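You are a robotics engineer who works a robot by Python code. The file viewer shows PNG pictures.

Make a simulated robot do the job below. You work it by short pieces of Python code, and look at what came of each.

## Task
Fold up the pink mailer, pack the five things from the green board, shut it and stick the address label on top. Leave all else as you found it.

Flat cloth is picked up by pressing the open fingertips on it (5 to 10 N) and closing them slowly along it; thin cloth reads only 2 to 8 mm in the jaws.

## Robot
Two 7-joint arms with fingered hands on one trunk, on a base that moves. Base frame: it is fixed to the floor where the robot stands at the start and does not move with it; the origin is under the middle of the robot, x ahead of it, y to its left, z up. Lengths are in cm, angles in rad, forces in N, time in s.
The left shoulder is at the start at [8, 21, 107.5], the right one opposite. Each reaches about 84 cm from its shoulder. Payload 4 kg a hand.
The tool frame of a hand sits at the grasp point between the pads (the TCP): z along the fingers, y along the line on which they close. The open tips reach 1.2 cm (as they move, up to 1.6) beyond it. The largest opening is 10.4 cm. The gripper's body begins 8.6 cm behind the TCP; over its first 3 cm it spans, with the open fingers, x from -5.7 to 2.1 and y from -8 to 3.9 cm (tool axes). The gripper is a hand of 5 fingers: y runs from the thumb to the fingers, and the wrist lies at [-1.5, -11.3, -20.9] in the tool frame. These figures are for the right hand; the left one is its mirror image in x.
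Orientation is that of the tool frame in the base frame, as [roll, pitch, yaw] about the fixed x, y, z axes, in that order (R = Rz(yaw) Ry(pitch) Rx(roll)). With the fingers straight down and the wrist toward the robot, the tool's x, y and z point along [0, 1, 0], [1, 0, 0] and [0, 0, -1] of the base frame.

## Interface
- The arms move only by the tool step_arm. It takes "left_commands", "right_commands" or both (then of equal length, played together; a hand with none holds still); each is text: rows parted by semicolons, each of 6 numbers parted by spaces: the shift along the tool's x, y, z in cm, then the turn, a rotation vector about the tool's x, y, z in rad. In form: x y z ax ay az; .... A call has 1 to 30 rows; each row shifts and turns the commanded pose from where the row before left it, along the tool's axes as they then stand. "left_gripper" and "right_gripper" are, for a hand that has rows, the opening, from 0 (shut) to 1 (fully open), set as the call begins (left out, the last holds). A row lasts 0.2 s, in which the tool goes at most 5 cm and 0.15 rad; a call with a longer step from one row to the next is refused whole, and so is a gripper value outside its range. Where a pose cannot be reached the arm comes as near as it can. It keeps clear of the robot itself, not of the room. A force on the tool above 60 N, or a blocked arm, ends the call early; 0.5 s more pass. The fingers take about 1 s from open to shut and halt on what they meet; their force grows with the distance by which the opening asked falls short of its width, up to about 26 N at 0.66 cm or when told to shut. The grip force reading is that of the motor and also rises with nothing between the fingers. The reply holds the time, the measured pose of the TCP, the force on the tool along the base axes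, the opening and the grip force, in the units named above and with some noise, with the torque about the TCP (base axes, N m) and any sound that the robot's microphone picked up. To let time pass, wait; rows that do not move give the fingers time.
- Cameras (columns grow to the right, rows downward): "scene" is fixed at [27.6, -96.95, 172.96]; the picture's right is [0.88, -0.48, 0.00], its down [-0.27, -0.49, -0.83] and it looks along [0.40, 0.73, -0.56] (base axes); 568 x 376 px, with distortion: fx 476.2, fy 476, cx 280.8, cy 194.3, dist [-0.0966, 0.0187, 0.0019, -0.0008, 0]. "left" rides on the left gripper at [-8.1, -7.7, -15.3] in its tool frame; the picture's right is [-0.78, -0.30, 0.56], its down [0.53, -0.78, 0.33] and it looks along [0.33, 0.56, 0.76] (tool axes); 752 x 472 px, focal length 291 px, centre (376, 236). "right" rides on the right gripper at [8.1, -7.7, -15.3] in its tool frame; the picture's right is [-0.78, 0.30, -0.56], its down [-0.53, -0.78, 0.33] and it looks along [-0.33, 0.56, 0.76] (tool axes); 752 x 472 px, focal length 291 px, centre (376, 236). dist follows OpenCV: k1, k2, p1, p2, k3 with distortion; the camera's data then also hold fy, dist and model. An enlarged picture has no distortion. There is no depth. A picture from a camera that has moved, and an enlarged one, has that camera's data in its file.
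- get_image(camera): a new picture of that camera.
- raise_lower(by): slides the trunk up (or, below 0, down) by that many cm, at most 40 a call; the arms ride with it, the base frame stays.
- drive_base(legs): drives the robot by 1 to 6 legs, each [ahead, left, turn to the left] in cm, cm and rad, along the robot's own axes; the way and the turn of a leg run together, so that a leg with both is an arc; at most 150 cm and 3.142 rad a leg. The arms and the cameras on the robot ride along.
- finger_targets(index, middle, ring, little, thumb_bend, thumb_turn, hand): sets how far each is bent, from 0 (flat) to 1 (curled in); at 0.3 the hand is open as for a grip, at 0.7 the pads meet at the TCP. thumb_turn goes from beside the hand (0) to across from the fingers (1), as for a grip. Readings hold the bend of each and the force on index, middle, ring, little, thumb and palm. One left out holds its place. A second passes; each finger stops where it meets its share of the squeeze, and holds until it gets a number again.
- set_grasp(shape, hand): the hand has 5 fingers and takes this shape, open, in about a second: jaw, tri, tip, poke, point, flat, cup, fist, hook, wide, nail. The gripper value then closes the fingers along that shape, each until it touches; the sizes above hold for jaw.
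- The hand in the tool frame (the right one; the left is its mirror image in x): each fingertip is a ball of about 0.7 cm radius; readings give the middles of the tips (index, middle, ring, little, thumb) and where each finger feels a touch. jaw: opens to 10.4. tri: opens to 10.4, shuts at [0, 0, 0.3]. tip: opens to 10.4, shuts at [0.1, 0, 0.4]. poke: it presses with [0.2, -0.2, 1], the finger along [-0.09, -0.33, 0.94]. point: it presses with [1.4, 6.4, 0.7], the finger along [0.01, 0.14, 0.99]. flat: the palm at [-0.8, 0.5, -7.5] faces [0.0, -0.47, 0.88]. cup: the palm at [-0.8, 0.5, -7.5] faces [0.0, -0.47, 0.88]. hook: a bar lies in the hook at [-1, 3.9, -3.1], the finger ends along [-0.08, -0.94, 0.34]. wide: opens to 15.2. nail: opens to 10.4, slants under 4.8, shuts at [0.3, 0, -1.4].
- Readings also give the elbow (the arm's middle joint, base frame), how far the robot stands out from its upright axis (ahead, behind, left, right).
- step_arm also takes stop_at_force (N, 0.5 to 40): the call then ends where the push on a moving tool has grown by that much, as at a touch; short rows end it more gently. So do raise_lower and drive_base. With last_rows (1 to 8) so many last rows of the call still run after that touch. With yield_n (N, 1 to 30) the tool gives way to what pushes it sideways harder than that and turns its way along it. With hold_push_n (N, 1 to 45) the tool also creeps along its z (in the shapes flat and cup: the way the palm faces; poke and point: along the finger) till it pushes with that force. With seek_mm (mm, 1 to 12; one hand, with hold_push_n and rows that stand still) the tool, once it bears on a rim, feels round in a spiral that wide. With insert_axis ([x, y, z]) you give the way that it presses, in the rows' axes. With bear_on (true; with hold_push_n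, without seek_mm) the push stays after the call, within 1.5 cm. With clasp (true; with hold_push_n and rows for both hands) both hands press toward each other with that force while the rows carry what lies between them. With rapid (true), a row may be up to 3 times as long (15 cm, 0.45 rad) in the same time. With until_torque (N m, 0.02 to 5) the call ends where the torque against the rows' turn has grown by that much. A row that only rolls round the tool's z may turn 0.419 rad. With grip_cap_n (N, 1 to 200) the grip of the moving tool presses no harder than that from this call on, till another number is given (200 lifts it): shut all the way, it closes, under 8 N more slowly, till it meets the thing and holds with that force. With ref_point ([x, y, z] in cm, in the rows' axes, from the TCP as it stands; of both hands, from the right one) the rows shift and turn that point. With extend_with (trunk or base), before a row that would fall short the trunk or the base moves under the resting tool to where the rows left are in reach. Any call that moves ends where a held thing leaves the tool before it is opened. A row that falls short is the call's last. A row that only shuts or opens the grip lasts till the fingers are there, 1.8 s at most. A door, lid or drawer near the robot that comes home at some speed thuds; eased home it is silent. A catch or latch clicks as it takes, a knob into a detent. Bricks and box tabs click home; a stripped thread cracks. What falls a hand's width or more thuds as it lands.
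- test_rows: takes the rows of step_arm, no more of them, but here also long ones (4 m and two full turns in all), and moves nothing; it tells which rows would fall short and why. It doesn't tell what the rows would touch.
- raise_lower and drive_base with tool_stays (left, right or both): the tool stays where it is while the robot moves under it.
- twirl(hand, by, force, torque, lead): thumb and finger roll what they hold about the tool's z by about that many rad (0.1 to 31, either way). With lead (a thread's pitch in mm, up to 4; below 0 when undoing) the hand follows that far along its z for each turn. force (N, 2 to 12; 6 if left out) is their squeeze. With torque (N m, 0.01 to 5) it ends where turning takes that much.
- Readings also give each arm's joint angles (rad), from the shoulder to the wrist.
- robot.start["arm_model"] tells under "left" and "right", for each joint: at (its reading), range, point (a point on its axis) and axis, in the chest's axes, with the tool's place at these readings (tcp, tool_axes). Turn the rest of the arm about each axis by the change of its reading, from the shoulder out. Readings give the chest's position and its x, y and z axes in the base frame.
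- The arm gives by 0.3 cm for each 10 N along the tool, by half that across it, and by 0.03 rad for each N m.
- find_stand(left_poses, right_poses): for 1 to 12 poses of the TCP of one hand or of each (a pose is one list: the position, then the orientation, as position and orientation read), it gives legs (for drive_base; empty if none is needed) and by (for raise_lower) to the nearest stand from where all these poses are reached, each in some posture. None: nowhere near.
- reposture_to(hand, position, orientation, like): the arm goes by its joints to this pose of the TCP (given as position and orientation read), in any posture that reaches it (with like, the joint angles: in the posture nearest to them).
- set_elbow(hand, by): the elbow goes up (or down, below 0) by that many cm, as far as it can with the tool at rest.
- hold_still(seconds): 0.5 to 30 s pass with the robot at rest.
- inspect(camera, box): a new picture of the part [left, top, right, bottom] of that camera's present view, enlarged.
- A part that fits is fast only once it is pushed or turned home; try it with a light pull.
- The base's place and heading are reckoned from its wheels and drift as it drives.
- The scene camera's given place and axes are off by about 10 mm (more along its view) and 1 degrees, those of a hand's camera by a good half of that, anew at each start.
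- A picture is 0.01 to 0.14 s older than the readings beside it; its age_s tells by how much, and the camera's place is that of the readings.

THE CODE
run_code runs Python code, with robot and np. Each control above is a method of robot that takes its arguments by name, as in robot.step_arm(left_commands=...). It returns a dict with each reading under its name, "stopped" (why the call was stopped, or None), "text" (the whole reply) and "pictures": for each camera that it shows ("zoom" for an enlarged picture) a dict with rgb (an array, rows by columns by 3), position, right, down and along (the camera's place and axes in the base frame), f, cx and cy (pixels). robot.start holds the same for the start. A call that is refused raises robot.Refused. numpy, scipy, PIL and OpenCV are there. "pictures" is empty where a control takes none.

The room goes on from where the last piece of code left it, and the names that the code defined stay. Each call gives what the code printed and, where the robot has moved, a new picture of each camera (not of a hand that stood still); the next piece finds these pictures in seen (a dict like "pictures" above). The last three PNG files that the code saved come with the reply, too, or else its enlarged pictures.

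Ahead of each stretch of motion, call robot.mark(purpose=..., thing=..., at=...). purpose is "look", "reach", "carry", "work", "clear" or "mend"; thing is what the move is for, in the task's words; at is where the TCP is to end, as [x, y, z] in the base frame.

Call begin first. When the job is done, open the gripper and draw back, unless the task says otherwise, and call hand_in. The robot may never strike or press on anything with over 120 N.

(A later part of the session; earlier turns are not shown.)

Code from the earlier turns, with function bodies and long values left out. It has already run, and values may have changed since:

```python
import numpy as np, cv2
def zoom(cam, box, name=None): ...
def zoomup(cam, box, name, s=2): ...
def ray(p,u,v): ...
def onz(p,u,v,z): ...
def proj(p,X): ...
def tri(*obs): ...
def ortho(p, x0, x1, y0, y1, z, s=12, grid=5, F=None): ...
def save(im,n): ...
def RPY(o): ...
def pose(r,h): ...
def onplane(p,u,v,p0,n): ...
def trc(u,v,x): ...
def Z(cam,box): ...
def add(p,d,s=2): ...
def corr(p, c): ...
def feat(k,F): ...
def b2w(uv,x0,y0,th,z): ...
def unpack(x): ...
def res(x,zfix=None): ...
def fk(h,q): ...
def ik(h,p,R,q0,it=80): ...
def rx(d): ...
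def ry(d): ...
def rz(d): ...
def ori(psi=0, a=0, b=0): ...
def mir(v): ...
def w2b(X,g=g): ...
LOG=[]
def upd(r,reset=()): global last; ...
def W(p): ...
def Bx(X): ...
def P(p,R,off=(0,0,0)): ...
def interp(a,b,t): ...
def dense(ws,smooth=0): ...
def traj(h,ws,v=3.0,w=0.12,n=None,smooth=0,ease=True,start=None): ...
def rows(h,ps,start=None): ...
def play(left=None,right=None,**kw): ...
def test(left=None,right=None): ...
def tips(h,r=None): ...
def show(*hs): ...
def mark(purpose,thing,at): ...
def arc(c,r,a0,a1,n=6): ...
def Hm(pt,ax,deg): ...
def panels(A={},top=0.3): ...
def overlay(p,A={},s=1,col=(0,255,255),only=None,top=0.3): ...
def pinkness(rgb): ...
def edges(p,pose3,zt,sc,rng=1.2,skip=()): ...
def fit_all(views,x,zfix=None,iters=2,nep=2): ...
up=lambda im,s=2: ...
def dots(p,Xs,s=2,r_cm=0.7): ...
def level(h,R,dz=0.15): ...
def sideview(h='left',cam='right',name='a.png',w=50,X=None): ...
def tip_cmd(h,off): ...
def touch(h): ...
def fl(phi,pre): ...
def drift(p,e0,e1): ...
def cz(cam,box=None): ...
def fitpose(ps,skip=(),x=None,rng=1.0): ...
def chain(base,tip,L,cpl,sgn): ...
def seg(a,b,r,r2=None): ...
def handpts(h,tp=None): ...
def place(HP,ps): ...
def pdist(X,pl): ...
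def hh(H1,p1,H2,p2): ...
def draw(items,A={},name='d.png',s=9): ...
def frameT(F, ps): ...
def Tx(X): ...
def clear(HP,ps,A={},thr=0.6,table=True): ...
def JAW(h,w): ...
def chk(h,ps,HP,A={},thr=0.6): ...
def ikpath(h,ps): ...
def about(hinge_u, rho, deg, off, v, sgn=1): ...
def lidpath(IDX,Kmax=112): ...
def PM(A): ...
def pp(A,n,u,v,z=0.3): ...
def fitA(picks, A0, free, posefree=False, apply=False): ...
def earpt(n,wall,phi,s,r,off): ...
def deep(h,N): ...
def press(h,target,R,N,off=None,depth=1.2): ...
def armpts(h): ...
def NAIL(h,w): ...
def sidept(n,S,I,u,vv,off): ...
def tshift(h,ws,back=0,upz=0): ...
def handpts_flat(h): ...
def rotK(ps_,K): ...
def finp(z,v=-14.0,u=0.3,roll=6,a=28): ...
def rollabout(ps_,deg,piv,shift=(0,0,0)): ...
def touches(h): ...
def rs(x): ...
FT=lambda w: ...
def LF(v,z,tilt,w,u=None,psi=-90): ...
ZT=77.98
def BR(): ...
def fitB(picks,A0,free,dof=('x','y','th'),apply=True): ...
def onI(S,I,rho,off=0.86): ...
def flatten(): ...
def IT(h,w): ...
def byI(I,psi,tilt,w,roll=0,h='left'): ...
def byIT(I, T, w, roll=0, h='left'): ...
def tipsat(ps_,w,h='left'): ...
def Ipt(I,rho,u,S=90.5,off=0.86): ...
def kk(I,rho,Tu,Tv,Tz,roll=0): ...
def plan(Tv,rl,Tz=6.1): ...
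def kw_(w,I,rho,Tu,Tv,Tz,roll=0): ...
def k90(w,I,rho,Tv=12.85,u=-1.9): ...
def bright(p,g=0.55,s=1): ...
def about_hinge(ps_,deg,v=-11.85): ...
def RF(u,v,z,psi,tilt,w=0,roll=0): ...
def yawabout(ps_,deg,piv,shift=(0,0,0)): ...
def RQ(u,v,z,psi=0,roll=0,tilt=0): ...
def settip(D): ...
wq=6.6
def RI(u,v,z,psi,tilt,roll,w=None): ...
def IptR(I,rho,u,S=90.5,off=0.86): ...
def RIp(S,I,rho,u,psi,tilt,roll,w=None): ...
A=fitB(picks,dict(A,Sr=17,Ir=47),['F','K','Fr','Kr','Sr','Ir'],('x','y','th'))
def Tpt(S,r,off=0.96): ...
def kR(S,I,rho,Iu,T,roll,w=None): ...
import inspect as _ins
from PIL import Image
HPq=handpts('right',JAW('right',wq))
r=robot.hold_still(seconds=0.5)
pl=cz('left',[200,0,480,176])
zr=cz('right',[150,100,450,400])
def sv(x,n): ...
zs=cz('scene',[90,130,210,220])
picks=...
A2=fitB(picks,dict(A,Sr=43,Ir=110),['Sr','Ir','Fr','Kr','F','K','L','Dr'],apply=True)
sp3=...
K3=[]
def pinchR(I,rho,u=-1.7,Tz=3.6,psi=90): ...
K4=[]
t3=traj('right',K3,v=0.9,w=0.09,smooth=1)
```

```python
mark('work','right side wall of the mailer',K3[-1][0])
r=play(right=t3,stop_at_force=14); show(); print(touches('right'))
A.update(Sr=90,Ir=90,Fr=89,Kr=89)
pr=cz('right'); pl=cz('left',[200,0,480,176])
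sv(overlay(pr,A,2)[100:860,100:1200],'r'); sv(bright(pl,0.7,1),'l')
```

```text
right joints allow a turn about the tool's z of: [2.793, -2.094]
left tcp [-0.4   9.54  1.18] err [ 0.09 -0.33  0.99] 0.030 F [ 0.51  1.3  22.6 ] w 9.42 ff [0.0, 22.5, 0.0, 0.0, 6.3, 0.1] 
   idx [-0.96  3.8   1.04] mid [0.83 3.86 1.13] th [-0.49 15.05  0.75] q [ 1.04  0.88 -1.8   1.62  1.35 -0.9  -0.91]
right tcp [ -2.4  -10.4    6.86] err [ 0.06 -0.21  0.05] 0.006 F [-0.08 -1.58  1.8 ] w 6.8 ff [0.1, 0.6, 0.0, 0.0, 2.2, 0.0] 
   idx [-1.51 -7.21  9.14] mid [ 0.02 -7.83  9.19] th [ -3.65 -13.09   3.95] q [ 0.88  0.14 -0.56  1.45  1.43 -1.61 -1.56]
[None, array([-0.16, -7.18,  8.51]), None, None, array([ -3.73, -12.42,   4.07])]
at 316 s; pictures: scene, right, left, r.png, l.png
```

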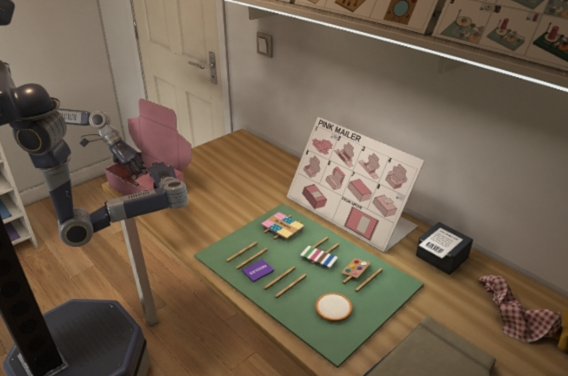

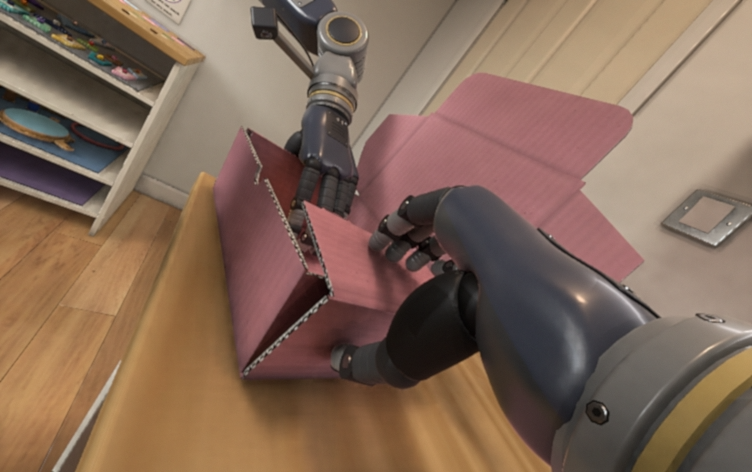

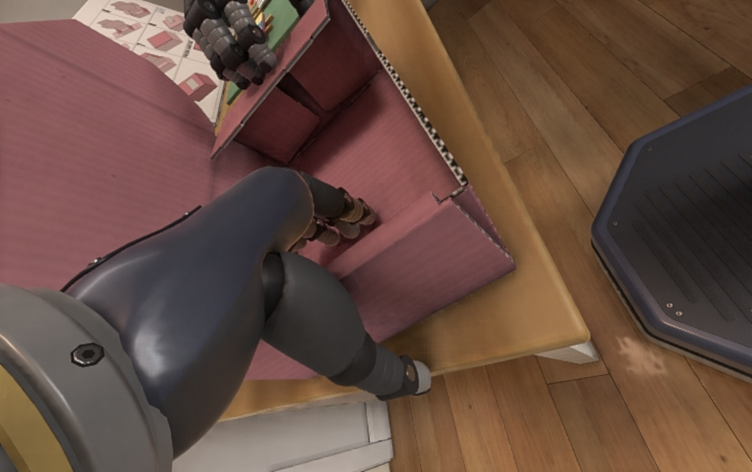

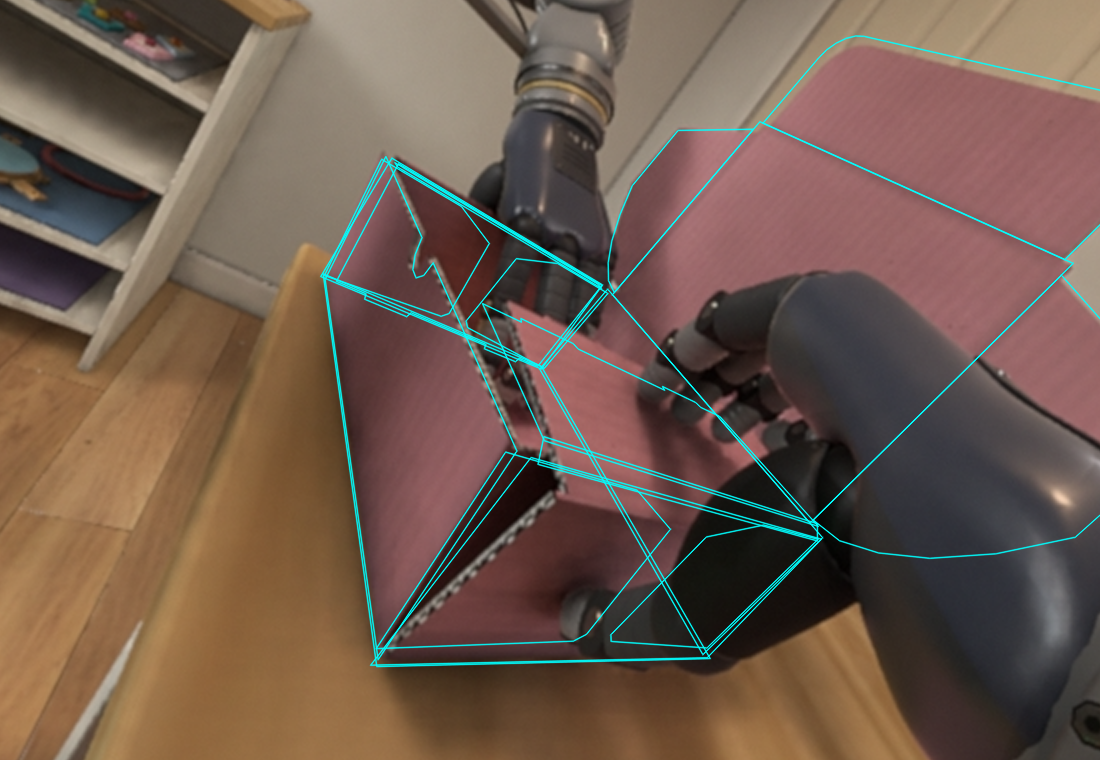

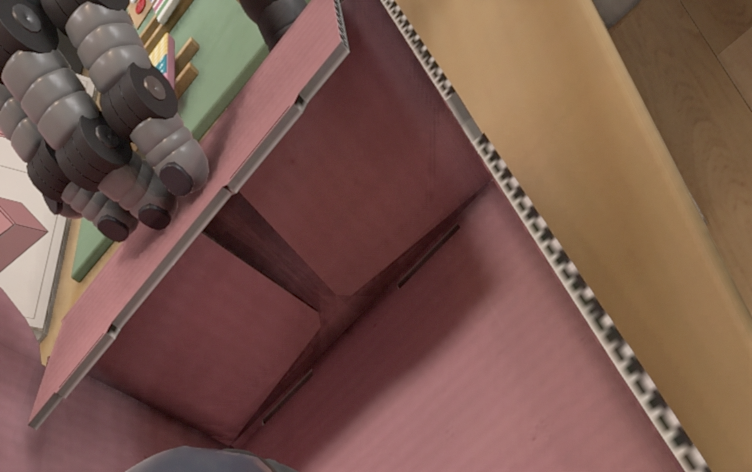

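```python
picks=[(pr,2,'Ir',-7.04,-27.59,610,401),(pr,2,'Sr',-7.72,-19.5,657,595),(pr,2,'B',-7.65,-11.85,482,755),(pr,2,'F',-15.28,-11.55,615,548),(pr,2,'F',-15.28,11.55,486,255),
(pl,1,'Fr',-8.1,-18.5,339,295),(pl,1,'Kr',8.1,-18.5,320,316),(pl,1,'B',7.65,-11.7,233,445),(pl,1,'B',-2.75,-11.14,400,287),(pl,1,'B',-5.3,-11.14,459,226),(pl,1,'B',5.3,-11.14,264,423),(pl,1,'Ir',7.04,-27.59,32,424),(pl,1,'Ir',-7.04,-27.59,346,46),(pl,1,'Ir',-2.75,-27.93,233,189)]
A2=fitB(picks,dict(A,Sr=82,Ir=95),['Sr','Ir','Fr','Kr','F'],apply=True); show()
```

```text
{'Sr': 80.7, 'Ir': 95.2, 'Fr': 85.1, 'Kr': 82.8, 'F': 86.1} {'x': 0.02, 'y': 0.01, 'th': -0.22} res [0.3  0.28 0.44 0.09 0.08 0.3  0.1  0.1  0.13 0.52 0.19 0.11 0.26 0.21]
left tcp [-0.46  9.53  1.18] err [ 0.09 -0.33  0.99] 0.030 F [ 0.5   1.31 22.6 ] w 9.42 ff [0.0, 22.5, 0.0, 0.0, 6.3, 0.1] 
   idx [-0.99  3.79  1.04] mid [0.79 3.85 1.13] th [-0.57 15.03  0.75] q [ 1.04  0.88 -1.8   1.62  1.35 -0.9  -0.91]
right tcp [ -2.37 -10.42   6.86] err [ 0.06 -0.21  0.05] 0.006 F [-0.07 -1.58  1.8 ] w 6.8 ff [0.1, 0.6, 0.0, 0.0, 2.2, 0.0] 
   idx [-1.49 -7.23  9.14] mid [ 0.04 -7.85  9.19] th [ -3.61 -13.11   3.95] q [ 0.88  0.14 -0.56  1.45  1.43 -1.61 -1.56]
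at 316 s; pictures: none, as the robot has not moved
```

```python
A.update(A2)
def pinchR(I,rho,u=-1.7,Tz=3.6,psi=90,Tv=-12.55):
    Ip=IptR(I,rho,u,90.5); T=np.array([Tv,Tz]); dd=np.hypot(Ip[1]-T[0],Ip[2]-T[1])
    from scipy.optimize import brentq
    f=lambda w:np.hypot(*(IT('right',w)[0]-IT('right',w)[1])[1:])*np.sin(np.radians(psi))**0.6-dd
    w=brentq(f,0,10.4); a,b=IT('right',w); t0=np.degrees(np.arctan2(b[2]-a[2],a[1]-b[1]))
    tilt=np.degrees(np.arctan2(Ip[2]-T[1],(Ip[1]-T[0])/np.sin(np.radians(psi))))-t0
    return byI(Ip,psi,tilt,w,0,'right'),w,tilt
mark('work','right inner wall of the mailer',pinchR(155,4.2)[0][0])
for I_,rho,psi,n in ((108,4.3,79,5),(132,4.2,87,5),(153,4.2,90,4)):
    ps_,w,tl=pinchR(I_,rho,psi=psi)
    r=play(right=traj('right',[ps_],n=n,ease=False),right_gripper=w/10.4); print(I_,round(w,1)); show('right')
    if r['stopped']: break
A.update(Sr=90,Ir=153,Fr=90,Kr=90)
pr=cz('right'); pl=cz('left',[200,0,480,176])
sv(overlay(pr,A,2)[100:860,100:1200],'r'); sv(bright(pl,0.7,1),'l')
```

```text
right joints allow a turn about the tool's z of: [4.014, -1.745]
108 5.6
right tcp [ -1.65 -10.13   6.43] err [ 0.04 -0.15  0.52] 0.010 F [-2.87 -0.5   6.9 ] w 5.91 ff [2.2, 3.8, 1.8, 0.0, 1.7, 0.1] 
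   idx [-1.69 -6.9   8.31] mid [ 0.05 -7.12  8.32] th [ -2.17 -12.7    4.15] q [ 0.81  0.35 -0.7   1.28  1.5  -1.66 -1.61]
STOP: stopped in row 4 (right hand): the held thing left the tool; the commanded pose is now the measured one
right joints allow a turn about the tool's z of: [4.014, -1.745]|stopped in row 4 (right hand): the held thing left the tool; the commanded pose is now the measured one
132 4.1
right tcp [ -1.32 -10.41   6.09] err [0. 0. 0.] 0.000 F [0.44 0.58 3.7 ] w 5.26 ff [2.4, 2.6, 0.0, 0.0, 1.5, 0.1] 
   idx [-1.59 -7.26  7.53] mid [ 0.07 -7.33  7.69] th [ -1.62 -12.96   4.13] q [ 0.76  0.42 -0.72  1.26  1.47 -1.67 -1.61]
at 319 s; pictures: scene, right, r.png, l.png
```

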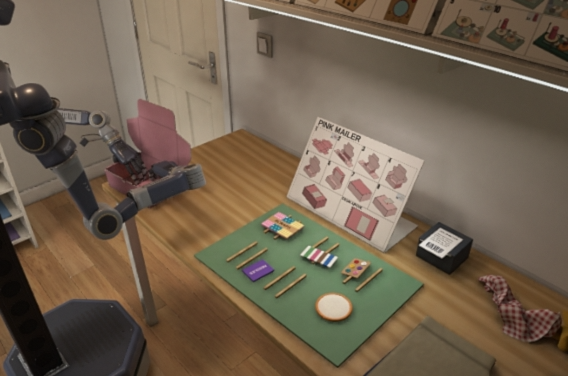

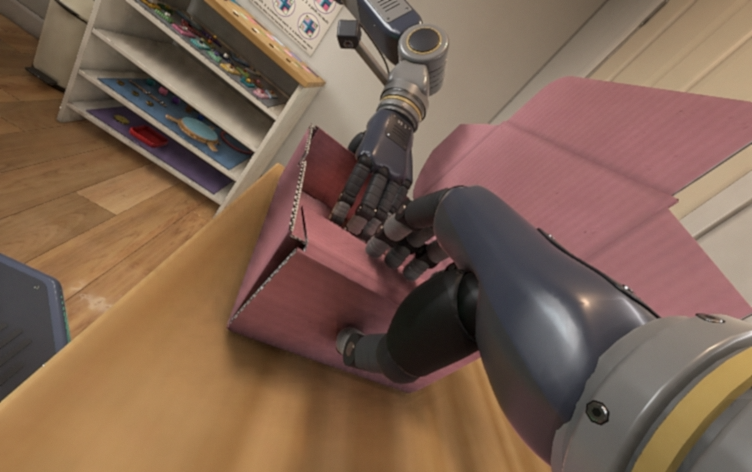

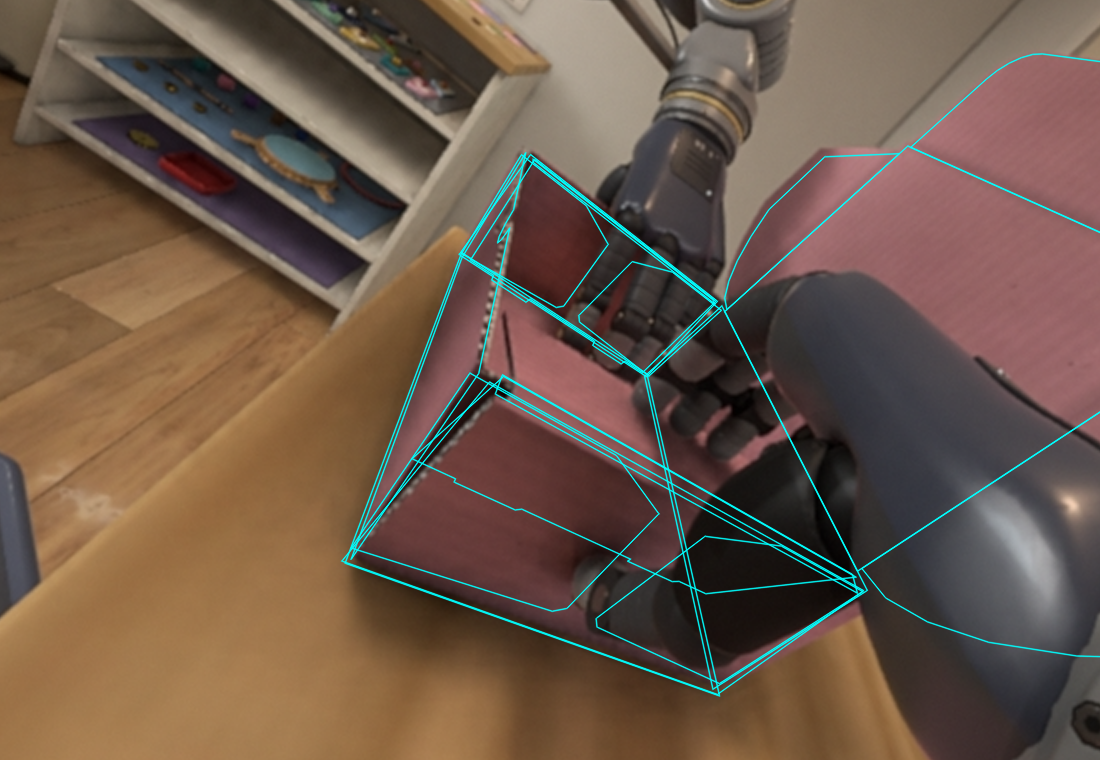

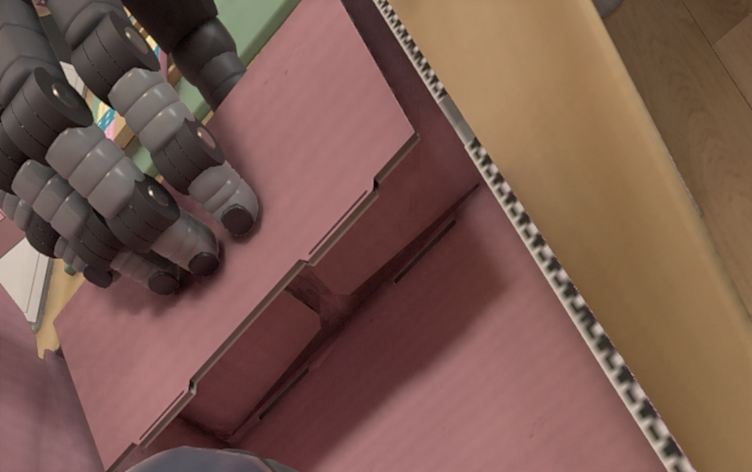

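```python
for I_,rho,psi,n in ((132,4.2,88,5),(153,4.2,90,5)):
    ps_,w,tl=pinchR(I_,rho,psi=psi,Tz=3.8)
    r=play(right=traj('right',[ps_],n=n,ease=False),right_gripper=w/10.4); print(I_,round(w,1)); show('right')
    if r['stopped']: break
pr=cz('right'); pl=cz('left',[200,0,480,176])
sv(overlay(pr,A,2)[100:860,100:1200],'r'); sv(bright(pl,0.7,1),'l')
```

```text
right joints allow a turn about the tool's z of: [3.84, -1.92]
132 4.0
right tcp [ -1.2  -10.06   5.17] err [-0.    0.07  0.02] 0.009 F [ 1.01 -1.57  2.1 ] w 4.24 ff [2.1, 1.1, 0.1, 0.0, 3.7, 0.1] 
   idx [-1.63 -7.24  5.95] mid [ 0.01 -7.15  5.97] th [ -1.38 -12.44   3.81] q [ 0.7   0.48 -0.77  1.28  1.38 -1.67 -1.55]
right joints allow a turn about the tool's z of: [2.967, -2.094]
153 2.7
right tcp [ -1.08 -10.51   4.35] err [ 0.02  0.03 -0.17] 0.016 F [-0.15  0.17 -0.8 ] w 3.35 ff [2.4, 0.8, 0.0, 0.0, 3.3, 0.0] 
   idx [-1.61 -8.28  4.43] mid [-0.01 -8.21  4.58] th [ -1.12 -12.42   3.79] q [ 0.68  0.51 -0.83  1.35  1.22 -1.66 -1.46]
at 325 s; pictures: scene, right, r.png, l.png
```

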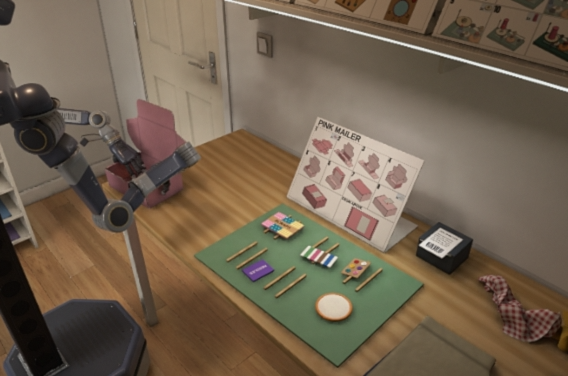

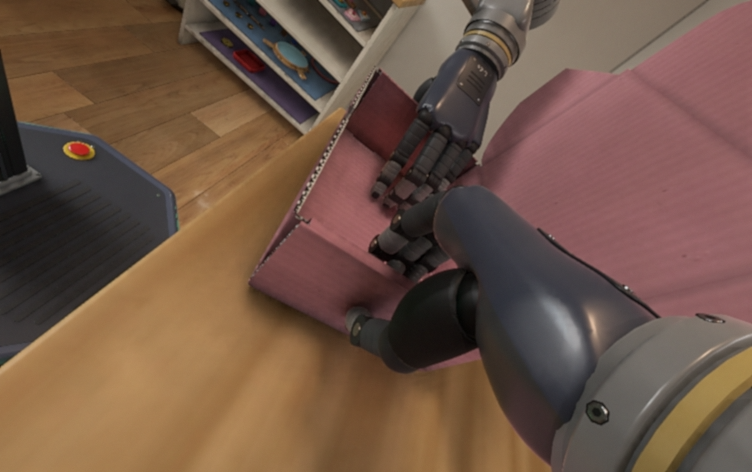

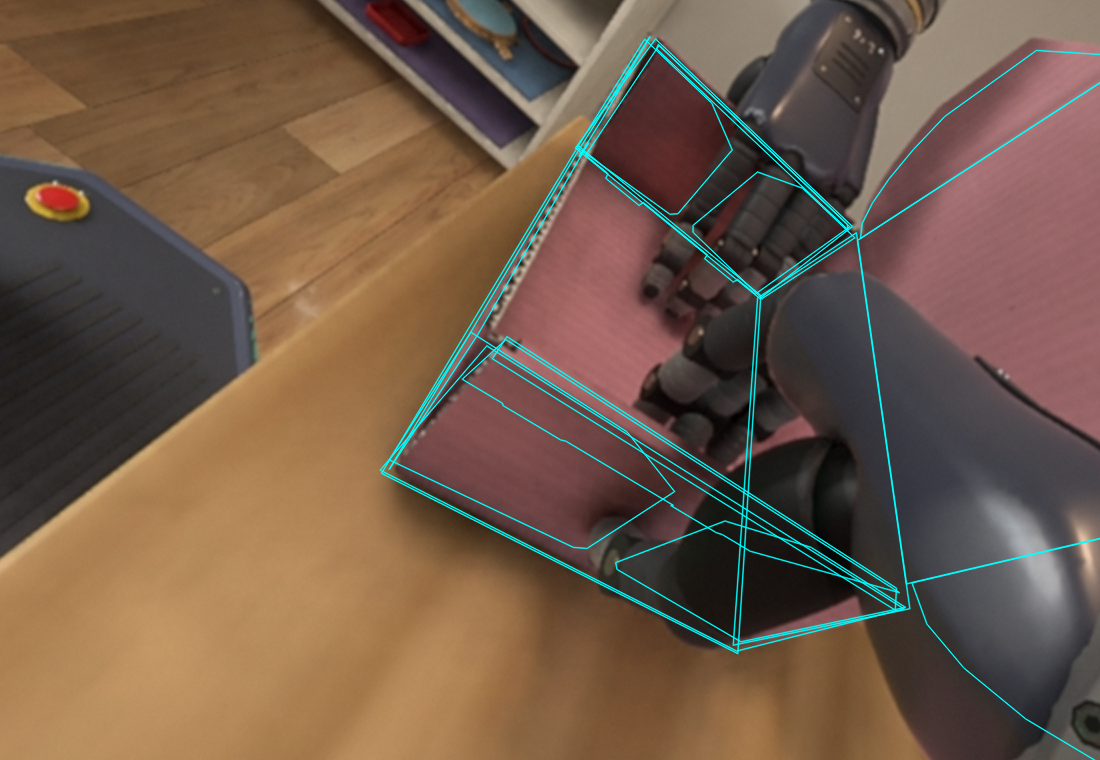

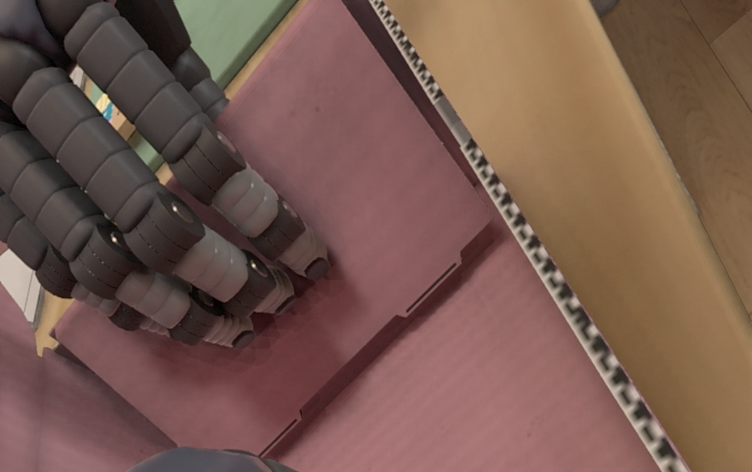

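```python
ps_=P([-1.1,-11.25,4.1],ori(90,8))
mark('work','right inner wall tabs of the mailer',ps_[0])
r=play(right=traj('right',[ps_],n=5,ease=False)+[ps_]*4,right_gripper=0.0,grip_cap_n=7); show('right')
pl=cz('left',[230,20,430,146]); sv(bright(pl,0.6,1.3),'l')
```

```text
right joints allow a turn about the tool's z of: [2.967, -2.094]
right tcp [ -1.16 -11.02   4.29] err [-0.06  0.23  0.19] 0.010 F [0.54 4.19 6.  ] w 2.19 ff [4.5, 2.8, 0.1, 0.9, 3.3, 0.0] 
   idx [-1.69 -9.1   4.09] mid [-0.   -9.24  4.25] th [ -1.22 -12.54   3.91] q [ 0.67  0.52 -0.85  1.38  1.17 -1.66 -1.43]
at 327 s; pictures: scene, right, left, l.png
```

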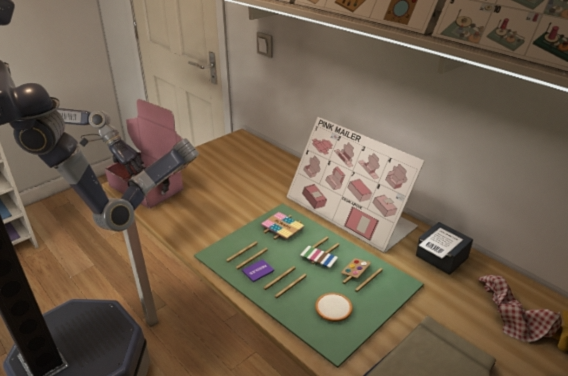

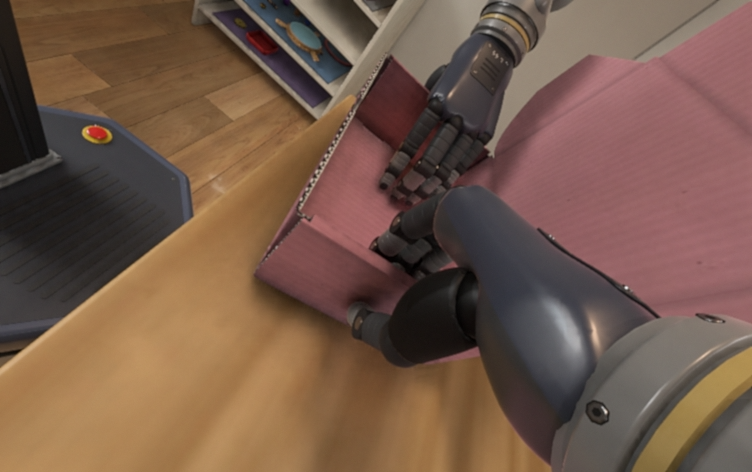

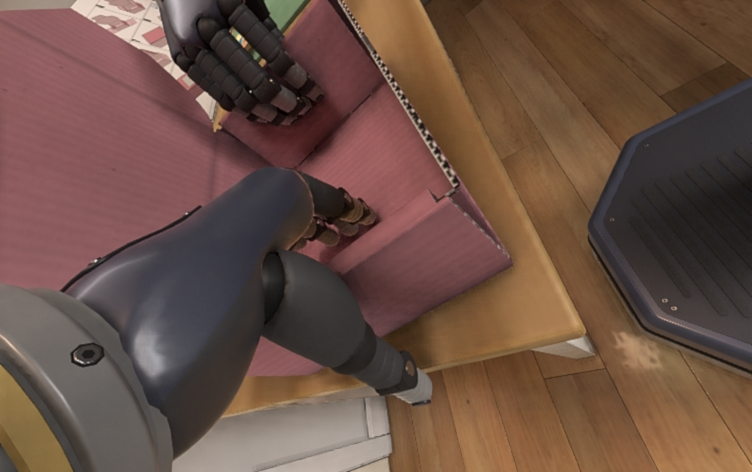

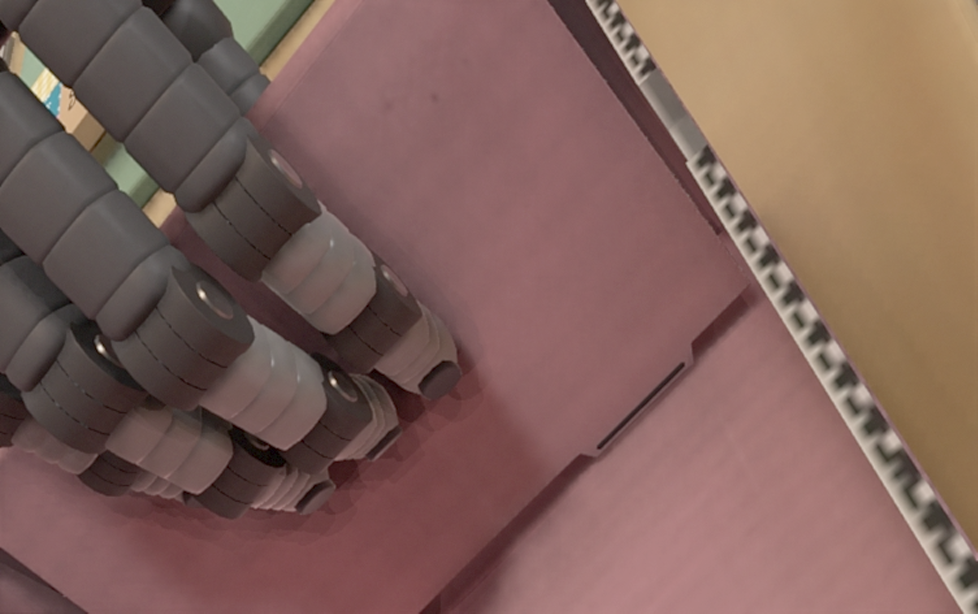

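```python
ps_=P([-1.1,-11.35,4.65],ori(90,9))
r=play(right=traj('right',[ps_],n=3,ease=False)+[ps_]*3,right_gripper=0.0,grip_cap_n=11); show('right')
pl=cz('left',[230,20,430,146]); sv(bright(pl,0.6,1.3),'l')
```

```text
right joints allow a turn about the tool's z of: [2.793, -2.094]
right tcp [ -1.16 -10.96   4.42] err [-0.06  0.39 -0.23] 0.010 F [ 1.09  5.9  -0.3 ] w 1.83 ff [5.6, 3.2, 0.4, 1.1, 5.6, 0.1] 
   idx [-1.68 -9.27  4.38] mid [-0.03 -9.16  4.28] th [ -1.23 -12.39   4.08] q [ 0.67  0.53 -0.84  1.37  1.19 -1.67 -1.44]
at 329 s; pictures: scene, right, left, l.png
```

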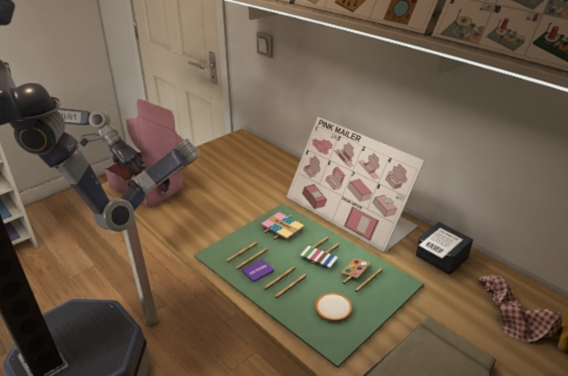

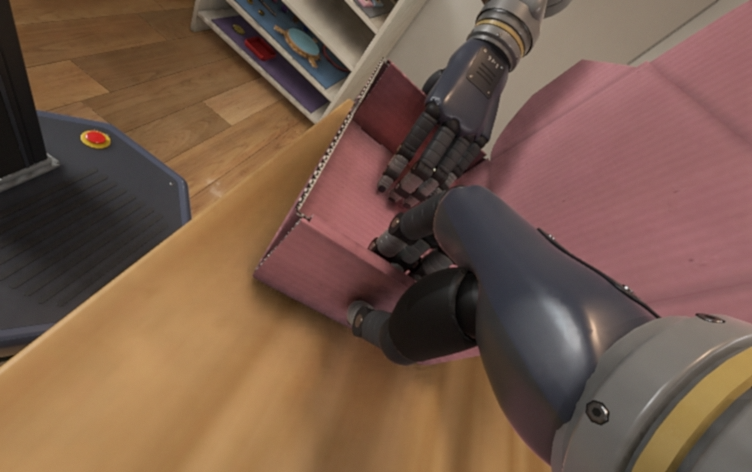

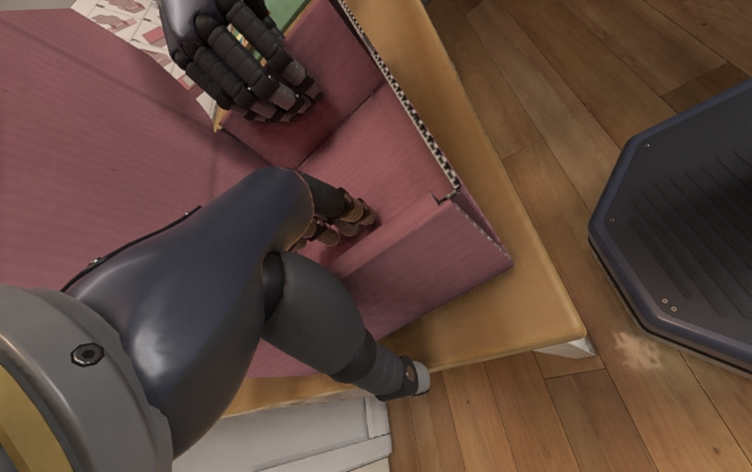

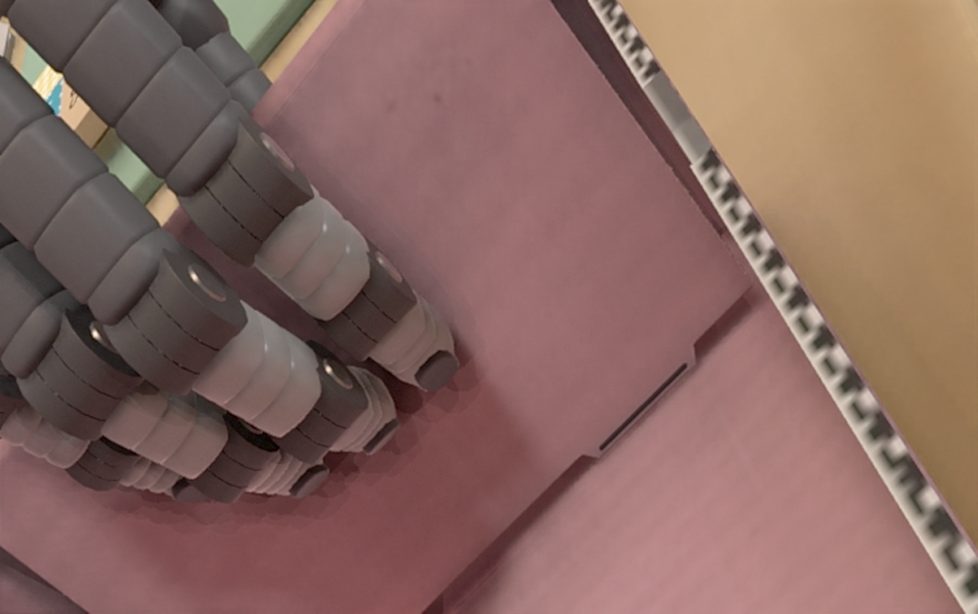

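```python
ps_=P([-1.1,-11.45,4.7],ori(90,14))
r=play(right=traj('right',[ps_],n=3,ease=False)+[ps_]*3,right_gripper=0.0,grip_cap_n=18); show('right')
pl=cz('left',[230,20,430,146]); sv(bright(pl,0.6,1.3),'l')
```

```text
right joints allow a turn about the tool's z of: [2.967, -2.094]
right tcp [ -1.2  -10.99   4.43] err [-0.1   0.46 -0.27] 0.015 F [ 0.95  4.99 -1.2 ] w 1.76 ff [8.6, 5.2, 1.2, 2.0, 13.6, 0.0] 
   idx [-1.93 -9.39  4.37] mid [ 0.03 -9.28  4.55] th [ -1.27 -12.4    3.98] q [ 0.68  0.52 -0.81  1.33  1.25 -1.68 -1.5 ]
at 333 s; pictures: scene, right, l.png
```

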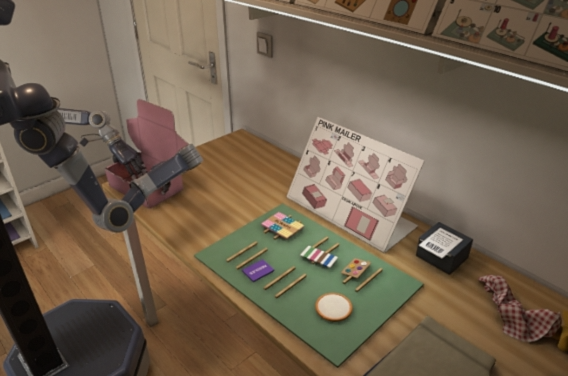

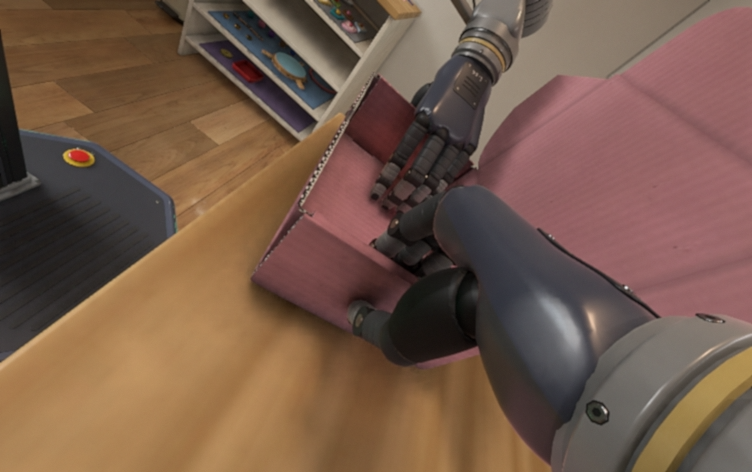

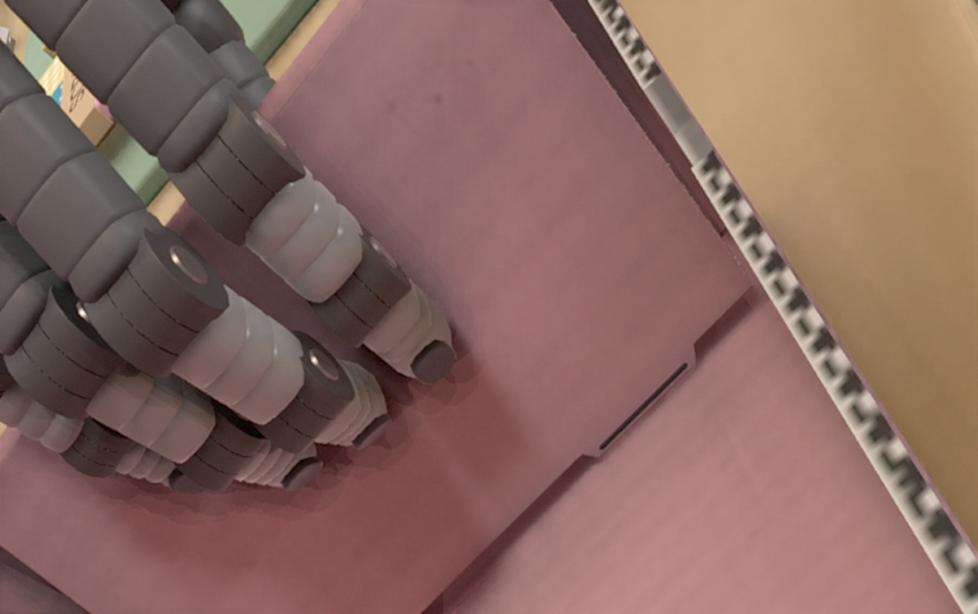

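```python
zr=cz('right',[245,170,385,290]); sv(bright(zr,0.6,1.5),'a')
zl=cz('left',[210,60,400,190]); sv(bright(zl,0.55,1.5),'b')
pl2=cz('left',[230,20,430,146])
for q in ((600,456),(691,360),(748,289)):
    print(Bx(onz(pl2,(q[0]/1.3,q[1]/1.3),ZT+0.22)) if True else 0)
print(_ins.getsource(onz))
```

```text
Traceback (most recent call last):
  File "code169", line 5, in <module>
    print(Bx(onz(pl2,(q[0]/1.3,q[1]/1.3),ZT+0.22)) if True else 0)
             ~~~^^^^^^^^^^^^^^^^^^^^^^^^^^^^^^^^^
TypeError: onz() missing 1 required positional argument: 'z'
at 337 s; pictures: a.png, b.png
```

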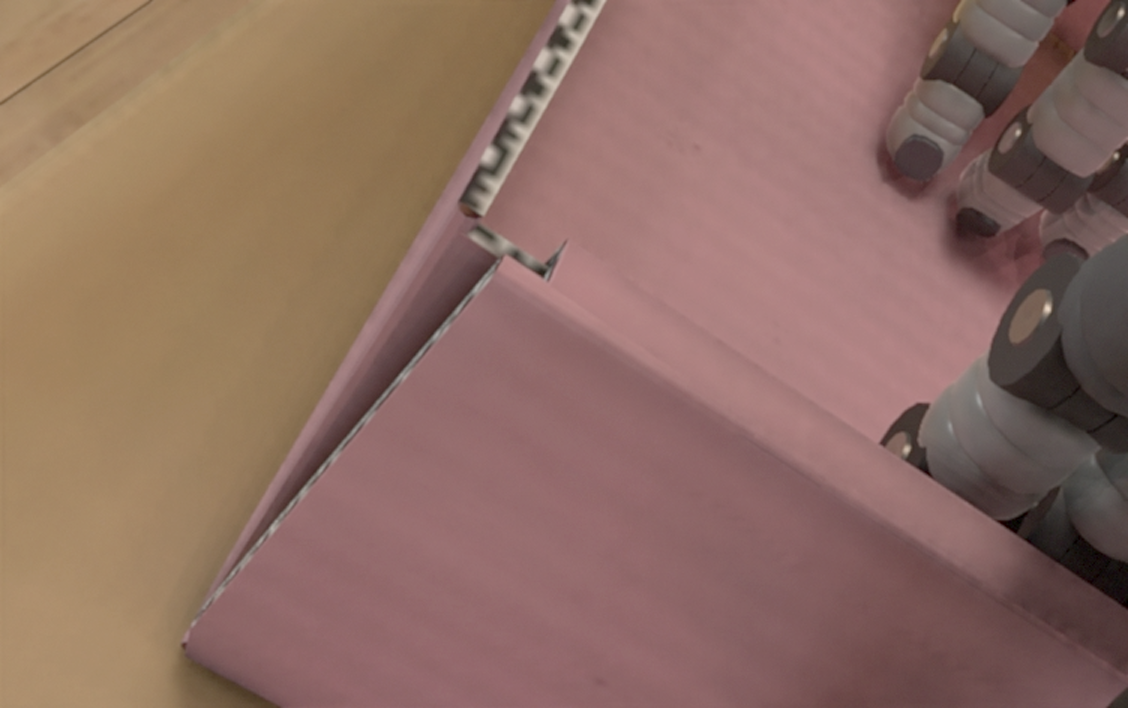

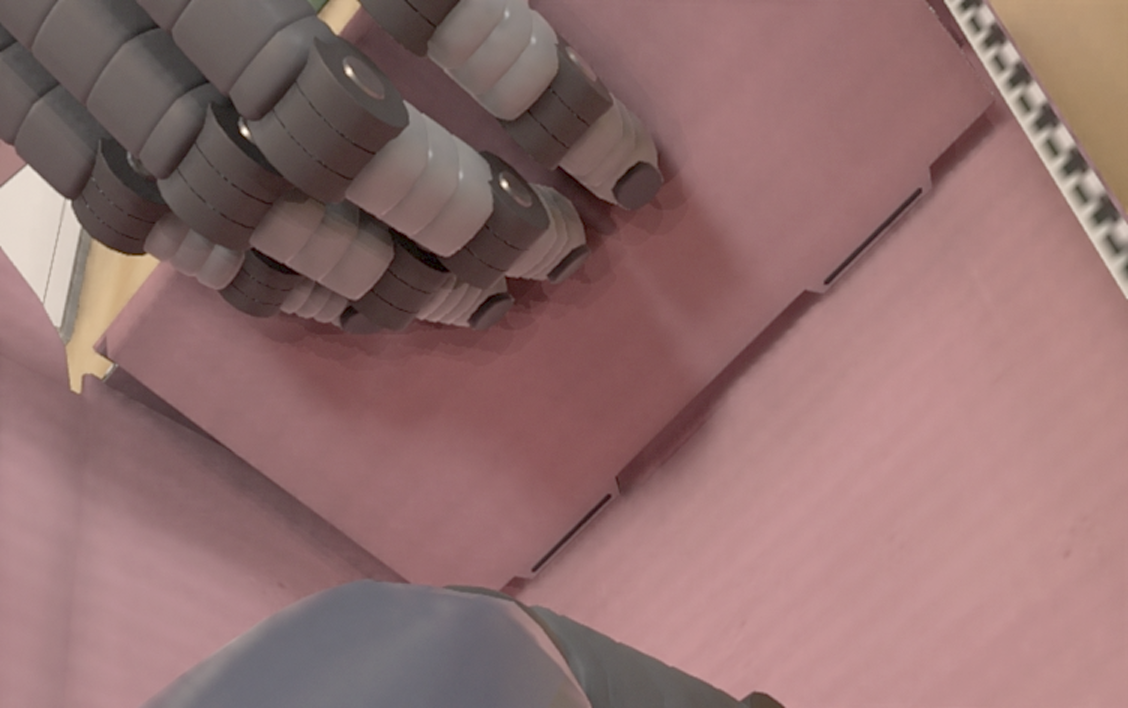

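```python
for q in ((822,292),(929,184),(992,103),(530,577),(617,487)):
    print(Bx(onz(zl,q[0]/1.5,q[1]/1.5,ZT+0.22)))
print('slots ref',[Bx(onz(pl,1,1,ZT+.22))][:0])
# history of the left roll
for i,r_ in enumerate(LOG):
    if 'left_width' in r_ and 150<r_.get('time',0)<260:
        print(i,round(r_['time'],1),r_['left_width'],r_['left_finger forces'],np.round(r_['left_ft_force'],1),np.round(r_['left_position'],1), np.round(r_['left_orientation'],2), 'CLICK' if 'click' in r_['text'] else '')
```

```text
[-3.08 -8.96  0.22]
[-5.7  -9.04  0.22]
[-7.31 -9.49  0.22]
[ 5.09 -8.96  0.22]
[ 2.44 -9.09  0.22]
slots ref []
61 155.2 9.48 [0.0, 0.0, 0.0, 0.0, 0.1, 0.0] [-0.1  0.8 -0.2] [44.6 54.3 80.8] [-3.07 -0.01  1.61] 
62 156.9 9.51 [0.0, 1.9, 0.0, 0.0, 0.0, 0.0] [-1.2  0.6  2.2] [44.7 54.4 79.9] [-3.08  0.    1.62] 
63 158.1 9.41 [0.0, 15.7, 0.0, 0.1, 0.1, 0.0] [-3.3  0.2 15.5] [44.9 54.4 79.5] [-3.11  0.    1.62] 
64 159.1 9.51 [0.1, 17.8, 0.0, 0.0, 0.0, 0.1] [-4.7 -0.6 17.4] [44.9 54.3 79.6] [-3.11  0.    1.62] 
65 159.8 9.57 [0.1, 18.7, 0.0, 0.0, 0.0, 0.0] [-4.7 -0.7 18.9] [44.8 54.3 79.6] [-3.12  0.    1.62] 
66 166.3 9.53 [0.0, 18.7, 0.1, 0.0, 0.0, 0.1] [-6.6  0.5 19. ] [44.8 54.3 79.6] [-3.12  0.    1.62] 
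67 170.4 9.58 [0.1, 18.2, 0.0, 0.1, 0.1, 0.1] [-4.8 -1.  17.8] [44.8 54.4 79.7] [-3.12  0.    1.62] 
68 177.9 9.58 [0.1, 16.8, 0.0, 0.0, 0.0, 0.0] [-4.1 -0.1 16.6] [44.8 54.4 79.7] [-3.12  0.    1.62] 
69 182.2 9.58 [0.0, 18.9, 0.0, 0.0, 0.0, 0.0] [-4.5  0.4 19.2] [44.9 54.4 79.7] [-3.12  0.    1.62] 
70 184.0 9.51 [0.0, 19.0, 0.0, 0.1, 0.0, 0.0] [-3.7  1.1 20.1] [44.9 54.4 79.7] [-3.12  0.    1.62] 
71 188.4 6.59 [12.3, 4.1, 0.0, 0.0, 4.0, 0.0] [-3.5  1.2 19.5] [47.7 54.5 79.5] [-3.1   0.01  1.62] 
72 191.8 3.3 [14.8, 1.6, 0.1, 0.0, 1.3, 0.0] [ 5.5  1.1 16.2] [48.  54.5 79.6] [-3.1   0.01  1.62] 
73 195.0 3.4 [15.2, 1.3, 0.1, 0.1, 1.0, 0.0] [ 5.4  1.2 16.9] [48.  54.5 79.6] [-3.1   0.01  1.62] 
74 197.2 3.85 [16.2, 1.4, 0.0, 0.1, 0.5, 0.0] [ 1.9 -0.3 17.8] [47.8 54.5 79.6] [-3.1   0.01  1.62] 
75 198.7 3.33 [16.9, 0.0, 0.0, 0.0, 1.2, 0.1] [ 6.5  0.1 18. ] [48.  54.6 79.6] [-3.1   0.01  1.62] 
76 200.6 3.37 [16.9, 0.0, 0.1, 0.0, 1.1, 0.0] [ 5.6 -0.2 18.3] [47.9 54.6 79.6] [-3.1   0.01  1.62] 
77 201.5 3.37 [16.6, 0.0, 0.0, 0.1, 1.0, 0.0] [ 6.7  0.4 17.5] [47.9 54.6 79.6] [-3.1   0.01  1.62] 
78 203.0 3.55 [16.5, 0.0, 0.0, 0.1, 11.3, 0.1] [-5.  -2.5 17.7] [47.8 54.4 79.5] [-3.11  0.01  1.62] 
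79 204.3 3.36 [15.4, 0.0, 0.0, 0.1, 1.7, 0.0] [ 4.4 -0.1 17.7] [47.9 54.5 79.7] [-3.1   0.01  1.62] 
80 205.0 3.35 [15.7, 0.0, 0.0, 0.1, 1.5, 0.0] [ 4.2 -0.4 17. ] [47.9 54.6 79.7] [-3.1   0.01  1.62] 
81 206.3 3.36 [16.1, 0.0, 0.1, 0.0, 1.5, 0.0] [ 5.   0.2 17.3] [47.9 54.6 79.7] [-3.1   0.01  1.62] 
82 210.4 4.44 [0.1, 0.0, 0.0, 0.0, 0.0, 0.0] [-0.6  0.2 -0.6] [46.2 72.2 83.1] [3.12 0.02 0.33] 
83 212.3 4.55 [0.3, 0.7, 0.5, 0.0, 0.0, 0.1] [0.2 0.7 0.1] [48.6 68.5 84. ] [-3.11  0.03  0.3 ] 
84 213.6 4.55 [0.1, 0.1, 0.1, 0.0, 0.0, 0.0] [ 0.6 -0.3 -0.5] [47.  72.2 90.1] [ 3.14 -0.    0.3 ] 
85 215.8 6.1 [0.0, 0.0, 0.0, 0.0, 0.1, 0.0] [ 0.3 -0.5 -0.8] [44.  81.8 81.4] [ 2.39 -0.    0.3 ] 
86 218.8 6.24 [0.1, 0.6, 0.0, 0.0, 0.0, 0.0] [-0.7  0.7 -0.3] [47.6 70.1 89.2] [2.39 0.   0.3 ] 
87 221.4 6.16 [0.1, 1.3, 0.0, 0.1, 0.0, 0.0] [-0.4  1.9 -0.8] [47.6 70.1 89.2] [2.39 0.   0.3 ] 
88 222.7 6.2 [0.3, 1.3, 0.0, 0.1, 0.0, 0.1] [-0.6  1.7 -0.4] [47.6 70.1 89.2] [2.39 0.   0.3 ] 
89 224.0 6.24 [0.0, 0.4, 0.1, 0.1, 0.0, 0.0] [ 0.1  0.3 -0.3] [47.5 70.3 89.2] [2.39 0.   0.3 ] 
90 225.0 6.19 [0.1, 0.4, 0.0, 0.0, 0.0, 0.0] [-1.3  0.7 -0.4] [47.5 70.2 89.2] [ 2.39 -0.    0.3 ] 
91 227.1 9.56 [2.5, 0.0, 0.0, 0.0, 0.0, 0.1] [-0.2  1.4  1.5] [46.1 65.  87.6] [2.59 0.05 0.95] 
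92 230.0 9.56 [2.3, 0.0, 0.0, 0.1, 1.1, 0.1] [-2.9  0.7  1.8] [48.2 61.1 86.3] [2.78 0.14 1.56] 
93 231.7 9.35 [2.1, 0.0, 0.0, 0.0, 3.8, 0.0] [-5.3 -1.6  2. ] [48.8 62.2 84.3] [ 2.79 -0.12  1.34] 
94 232.7 8.81 [1.6, 0.4, 0.1, 0.0, 2.8, 0.0] [-1.5  1.7  2.2] [49.5 62.6 84. ] [ 2.73 -0.14  1.22] 
95 233.9 7.37 [1.0, 1.0, 0.5, 0.0, 0.9, 0.0] [ 0.9 -0.4  1.2] [49.8 62.4 83.5] [ 2.71 -0.1   0.94] 
96 236.1 4.26 [2.2, 1.0, 0.0, 0.0, 3.8, 0.0] [-1.5 -0.2  1.3] [50.2 62.8 82.8] [ 2.79 -0.    0.31] 
97 237.6 2.96 [2.0, 0.7, 0.0, 0.0, 7.7, 0.1] [-3.1  4.   0.6] [50.2 63.2 82.2] [-3.14 -0.    0.31] 
98 239.0 2.32 [10.8, 5.9, 0.0, 0.0, 18.7, 0.0] [-0.3  4.3 15.1] [50.  63.6 82. ] [ 3.14 -0.01  0.31] 
99 241.0 0.89 [5.8, 3.6, 0.0, 1.5, 14.2, 0.0] [-1.   3.2  0.6] [49.8 64.2 82.1] [ 3.01 -0.    0.3 ] 
100 242.5 0.55 [15.3, 6.6, 1.3, 0.7, 27.2, 0.1] [ 0.7  4.2 19.4] [49.8 64.2 81.9] [-3.14 -0.01  0.3 ] 
101 244.6 0.82 [1.7, 0.8, 0.4, 1.3, 5.3, 0.0] [-5.6 -0.5  0.8] [52.3 65.  80.1] [ 3.05 -0.34  0.3 ] CLICK
102 247.2 0.86 [1.7, 0.8, 0.5, 0.3, 4.7, 7.4] [-0.4 -0.1  5.2] [52.6 65.1 80.1] [ 3.04 -0.59  0.31] 
103 248.2 0.92 [1.5, 1.1, 0.6, 0.3, 3.8, 2.2] [ 0.7 -0.5  0.5] [52.7 65.  80.2] [ 3.05 -0.59  0.3 ] 
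104 249.1 0.81 [0.0, 0.1, 0.0, 0.0, 9.5, 9.5] [0.3 1.4 6.3] [52.3 65.1 80.4] [ 3.05 -0.59  0.31] 
105 249.8 0.84 [0.7, 0.1, 0.0, 0.1, 6.2, 5.4] [-0.1  1.4  2.8] [52.6 65.2 80.2] [ 3.07 -0.57  0.32] 
106 251.5 0.69 [2.3, 0.2, 0.0, 0.1, 2.3, 1.8] [ 0.4 -0.1  1.4] [52.8 65.  80.4] [ 3.06 -0.58  0.31] 
107 253.5 0.69 [2.1, 0.0, 0.0, 0.0, 2.6, 1.9] [0.6 0.  1.4] [52.8 65.  80.4] [ 3.06 -0.58  0.31] 
108 254.7 0.46 [6.6, 1.2, 0.1, 0.2, 8.4, 1.9] [-0.2 -1.1  1.4] [52.8 65.  80.4] [ 3.06 -0.58  0.31] 
109 258.2 0.4 [7.6, 0.4, 0.1, 0.0, 14.4, 5.9] [0.  2.9 7.1] [52.7 65.3 80.2] [ 3.07 -0.57  0.32]
at 337 s; pictures: none, as the robot has not moved
```

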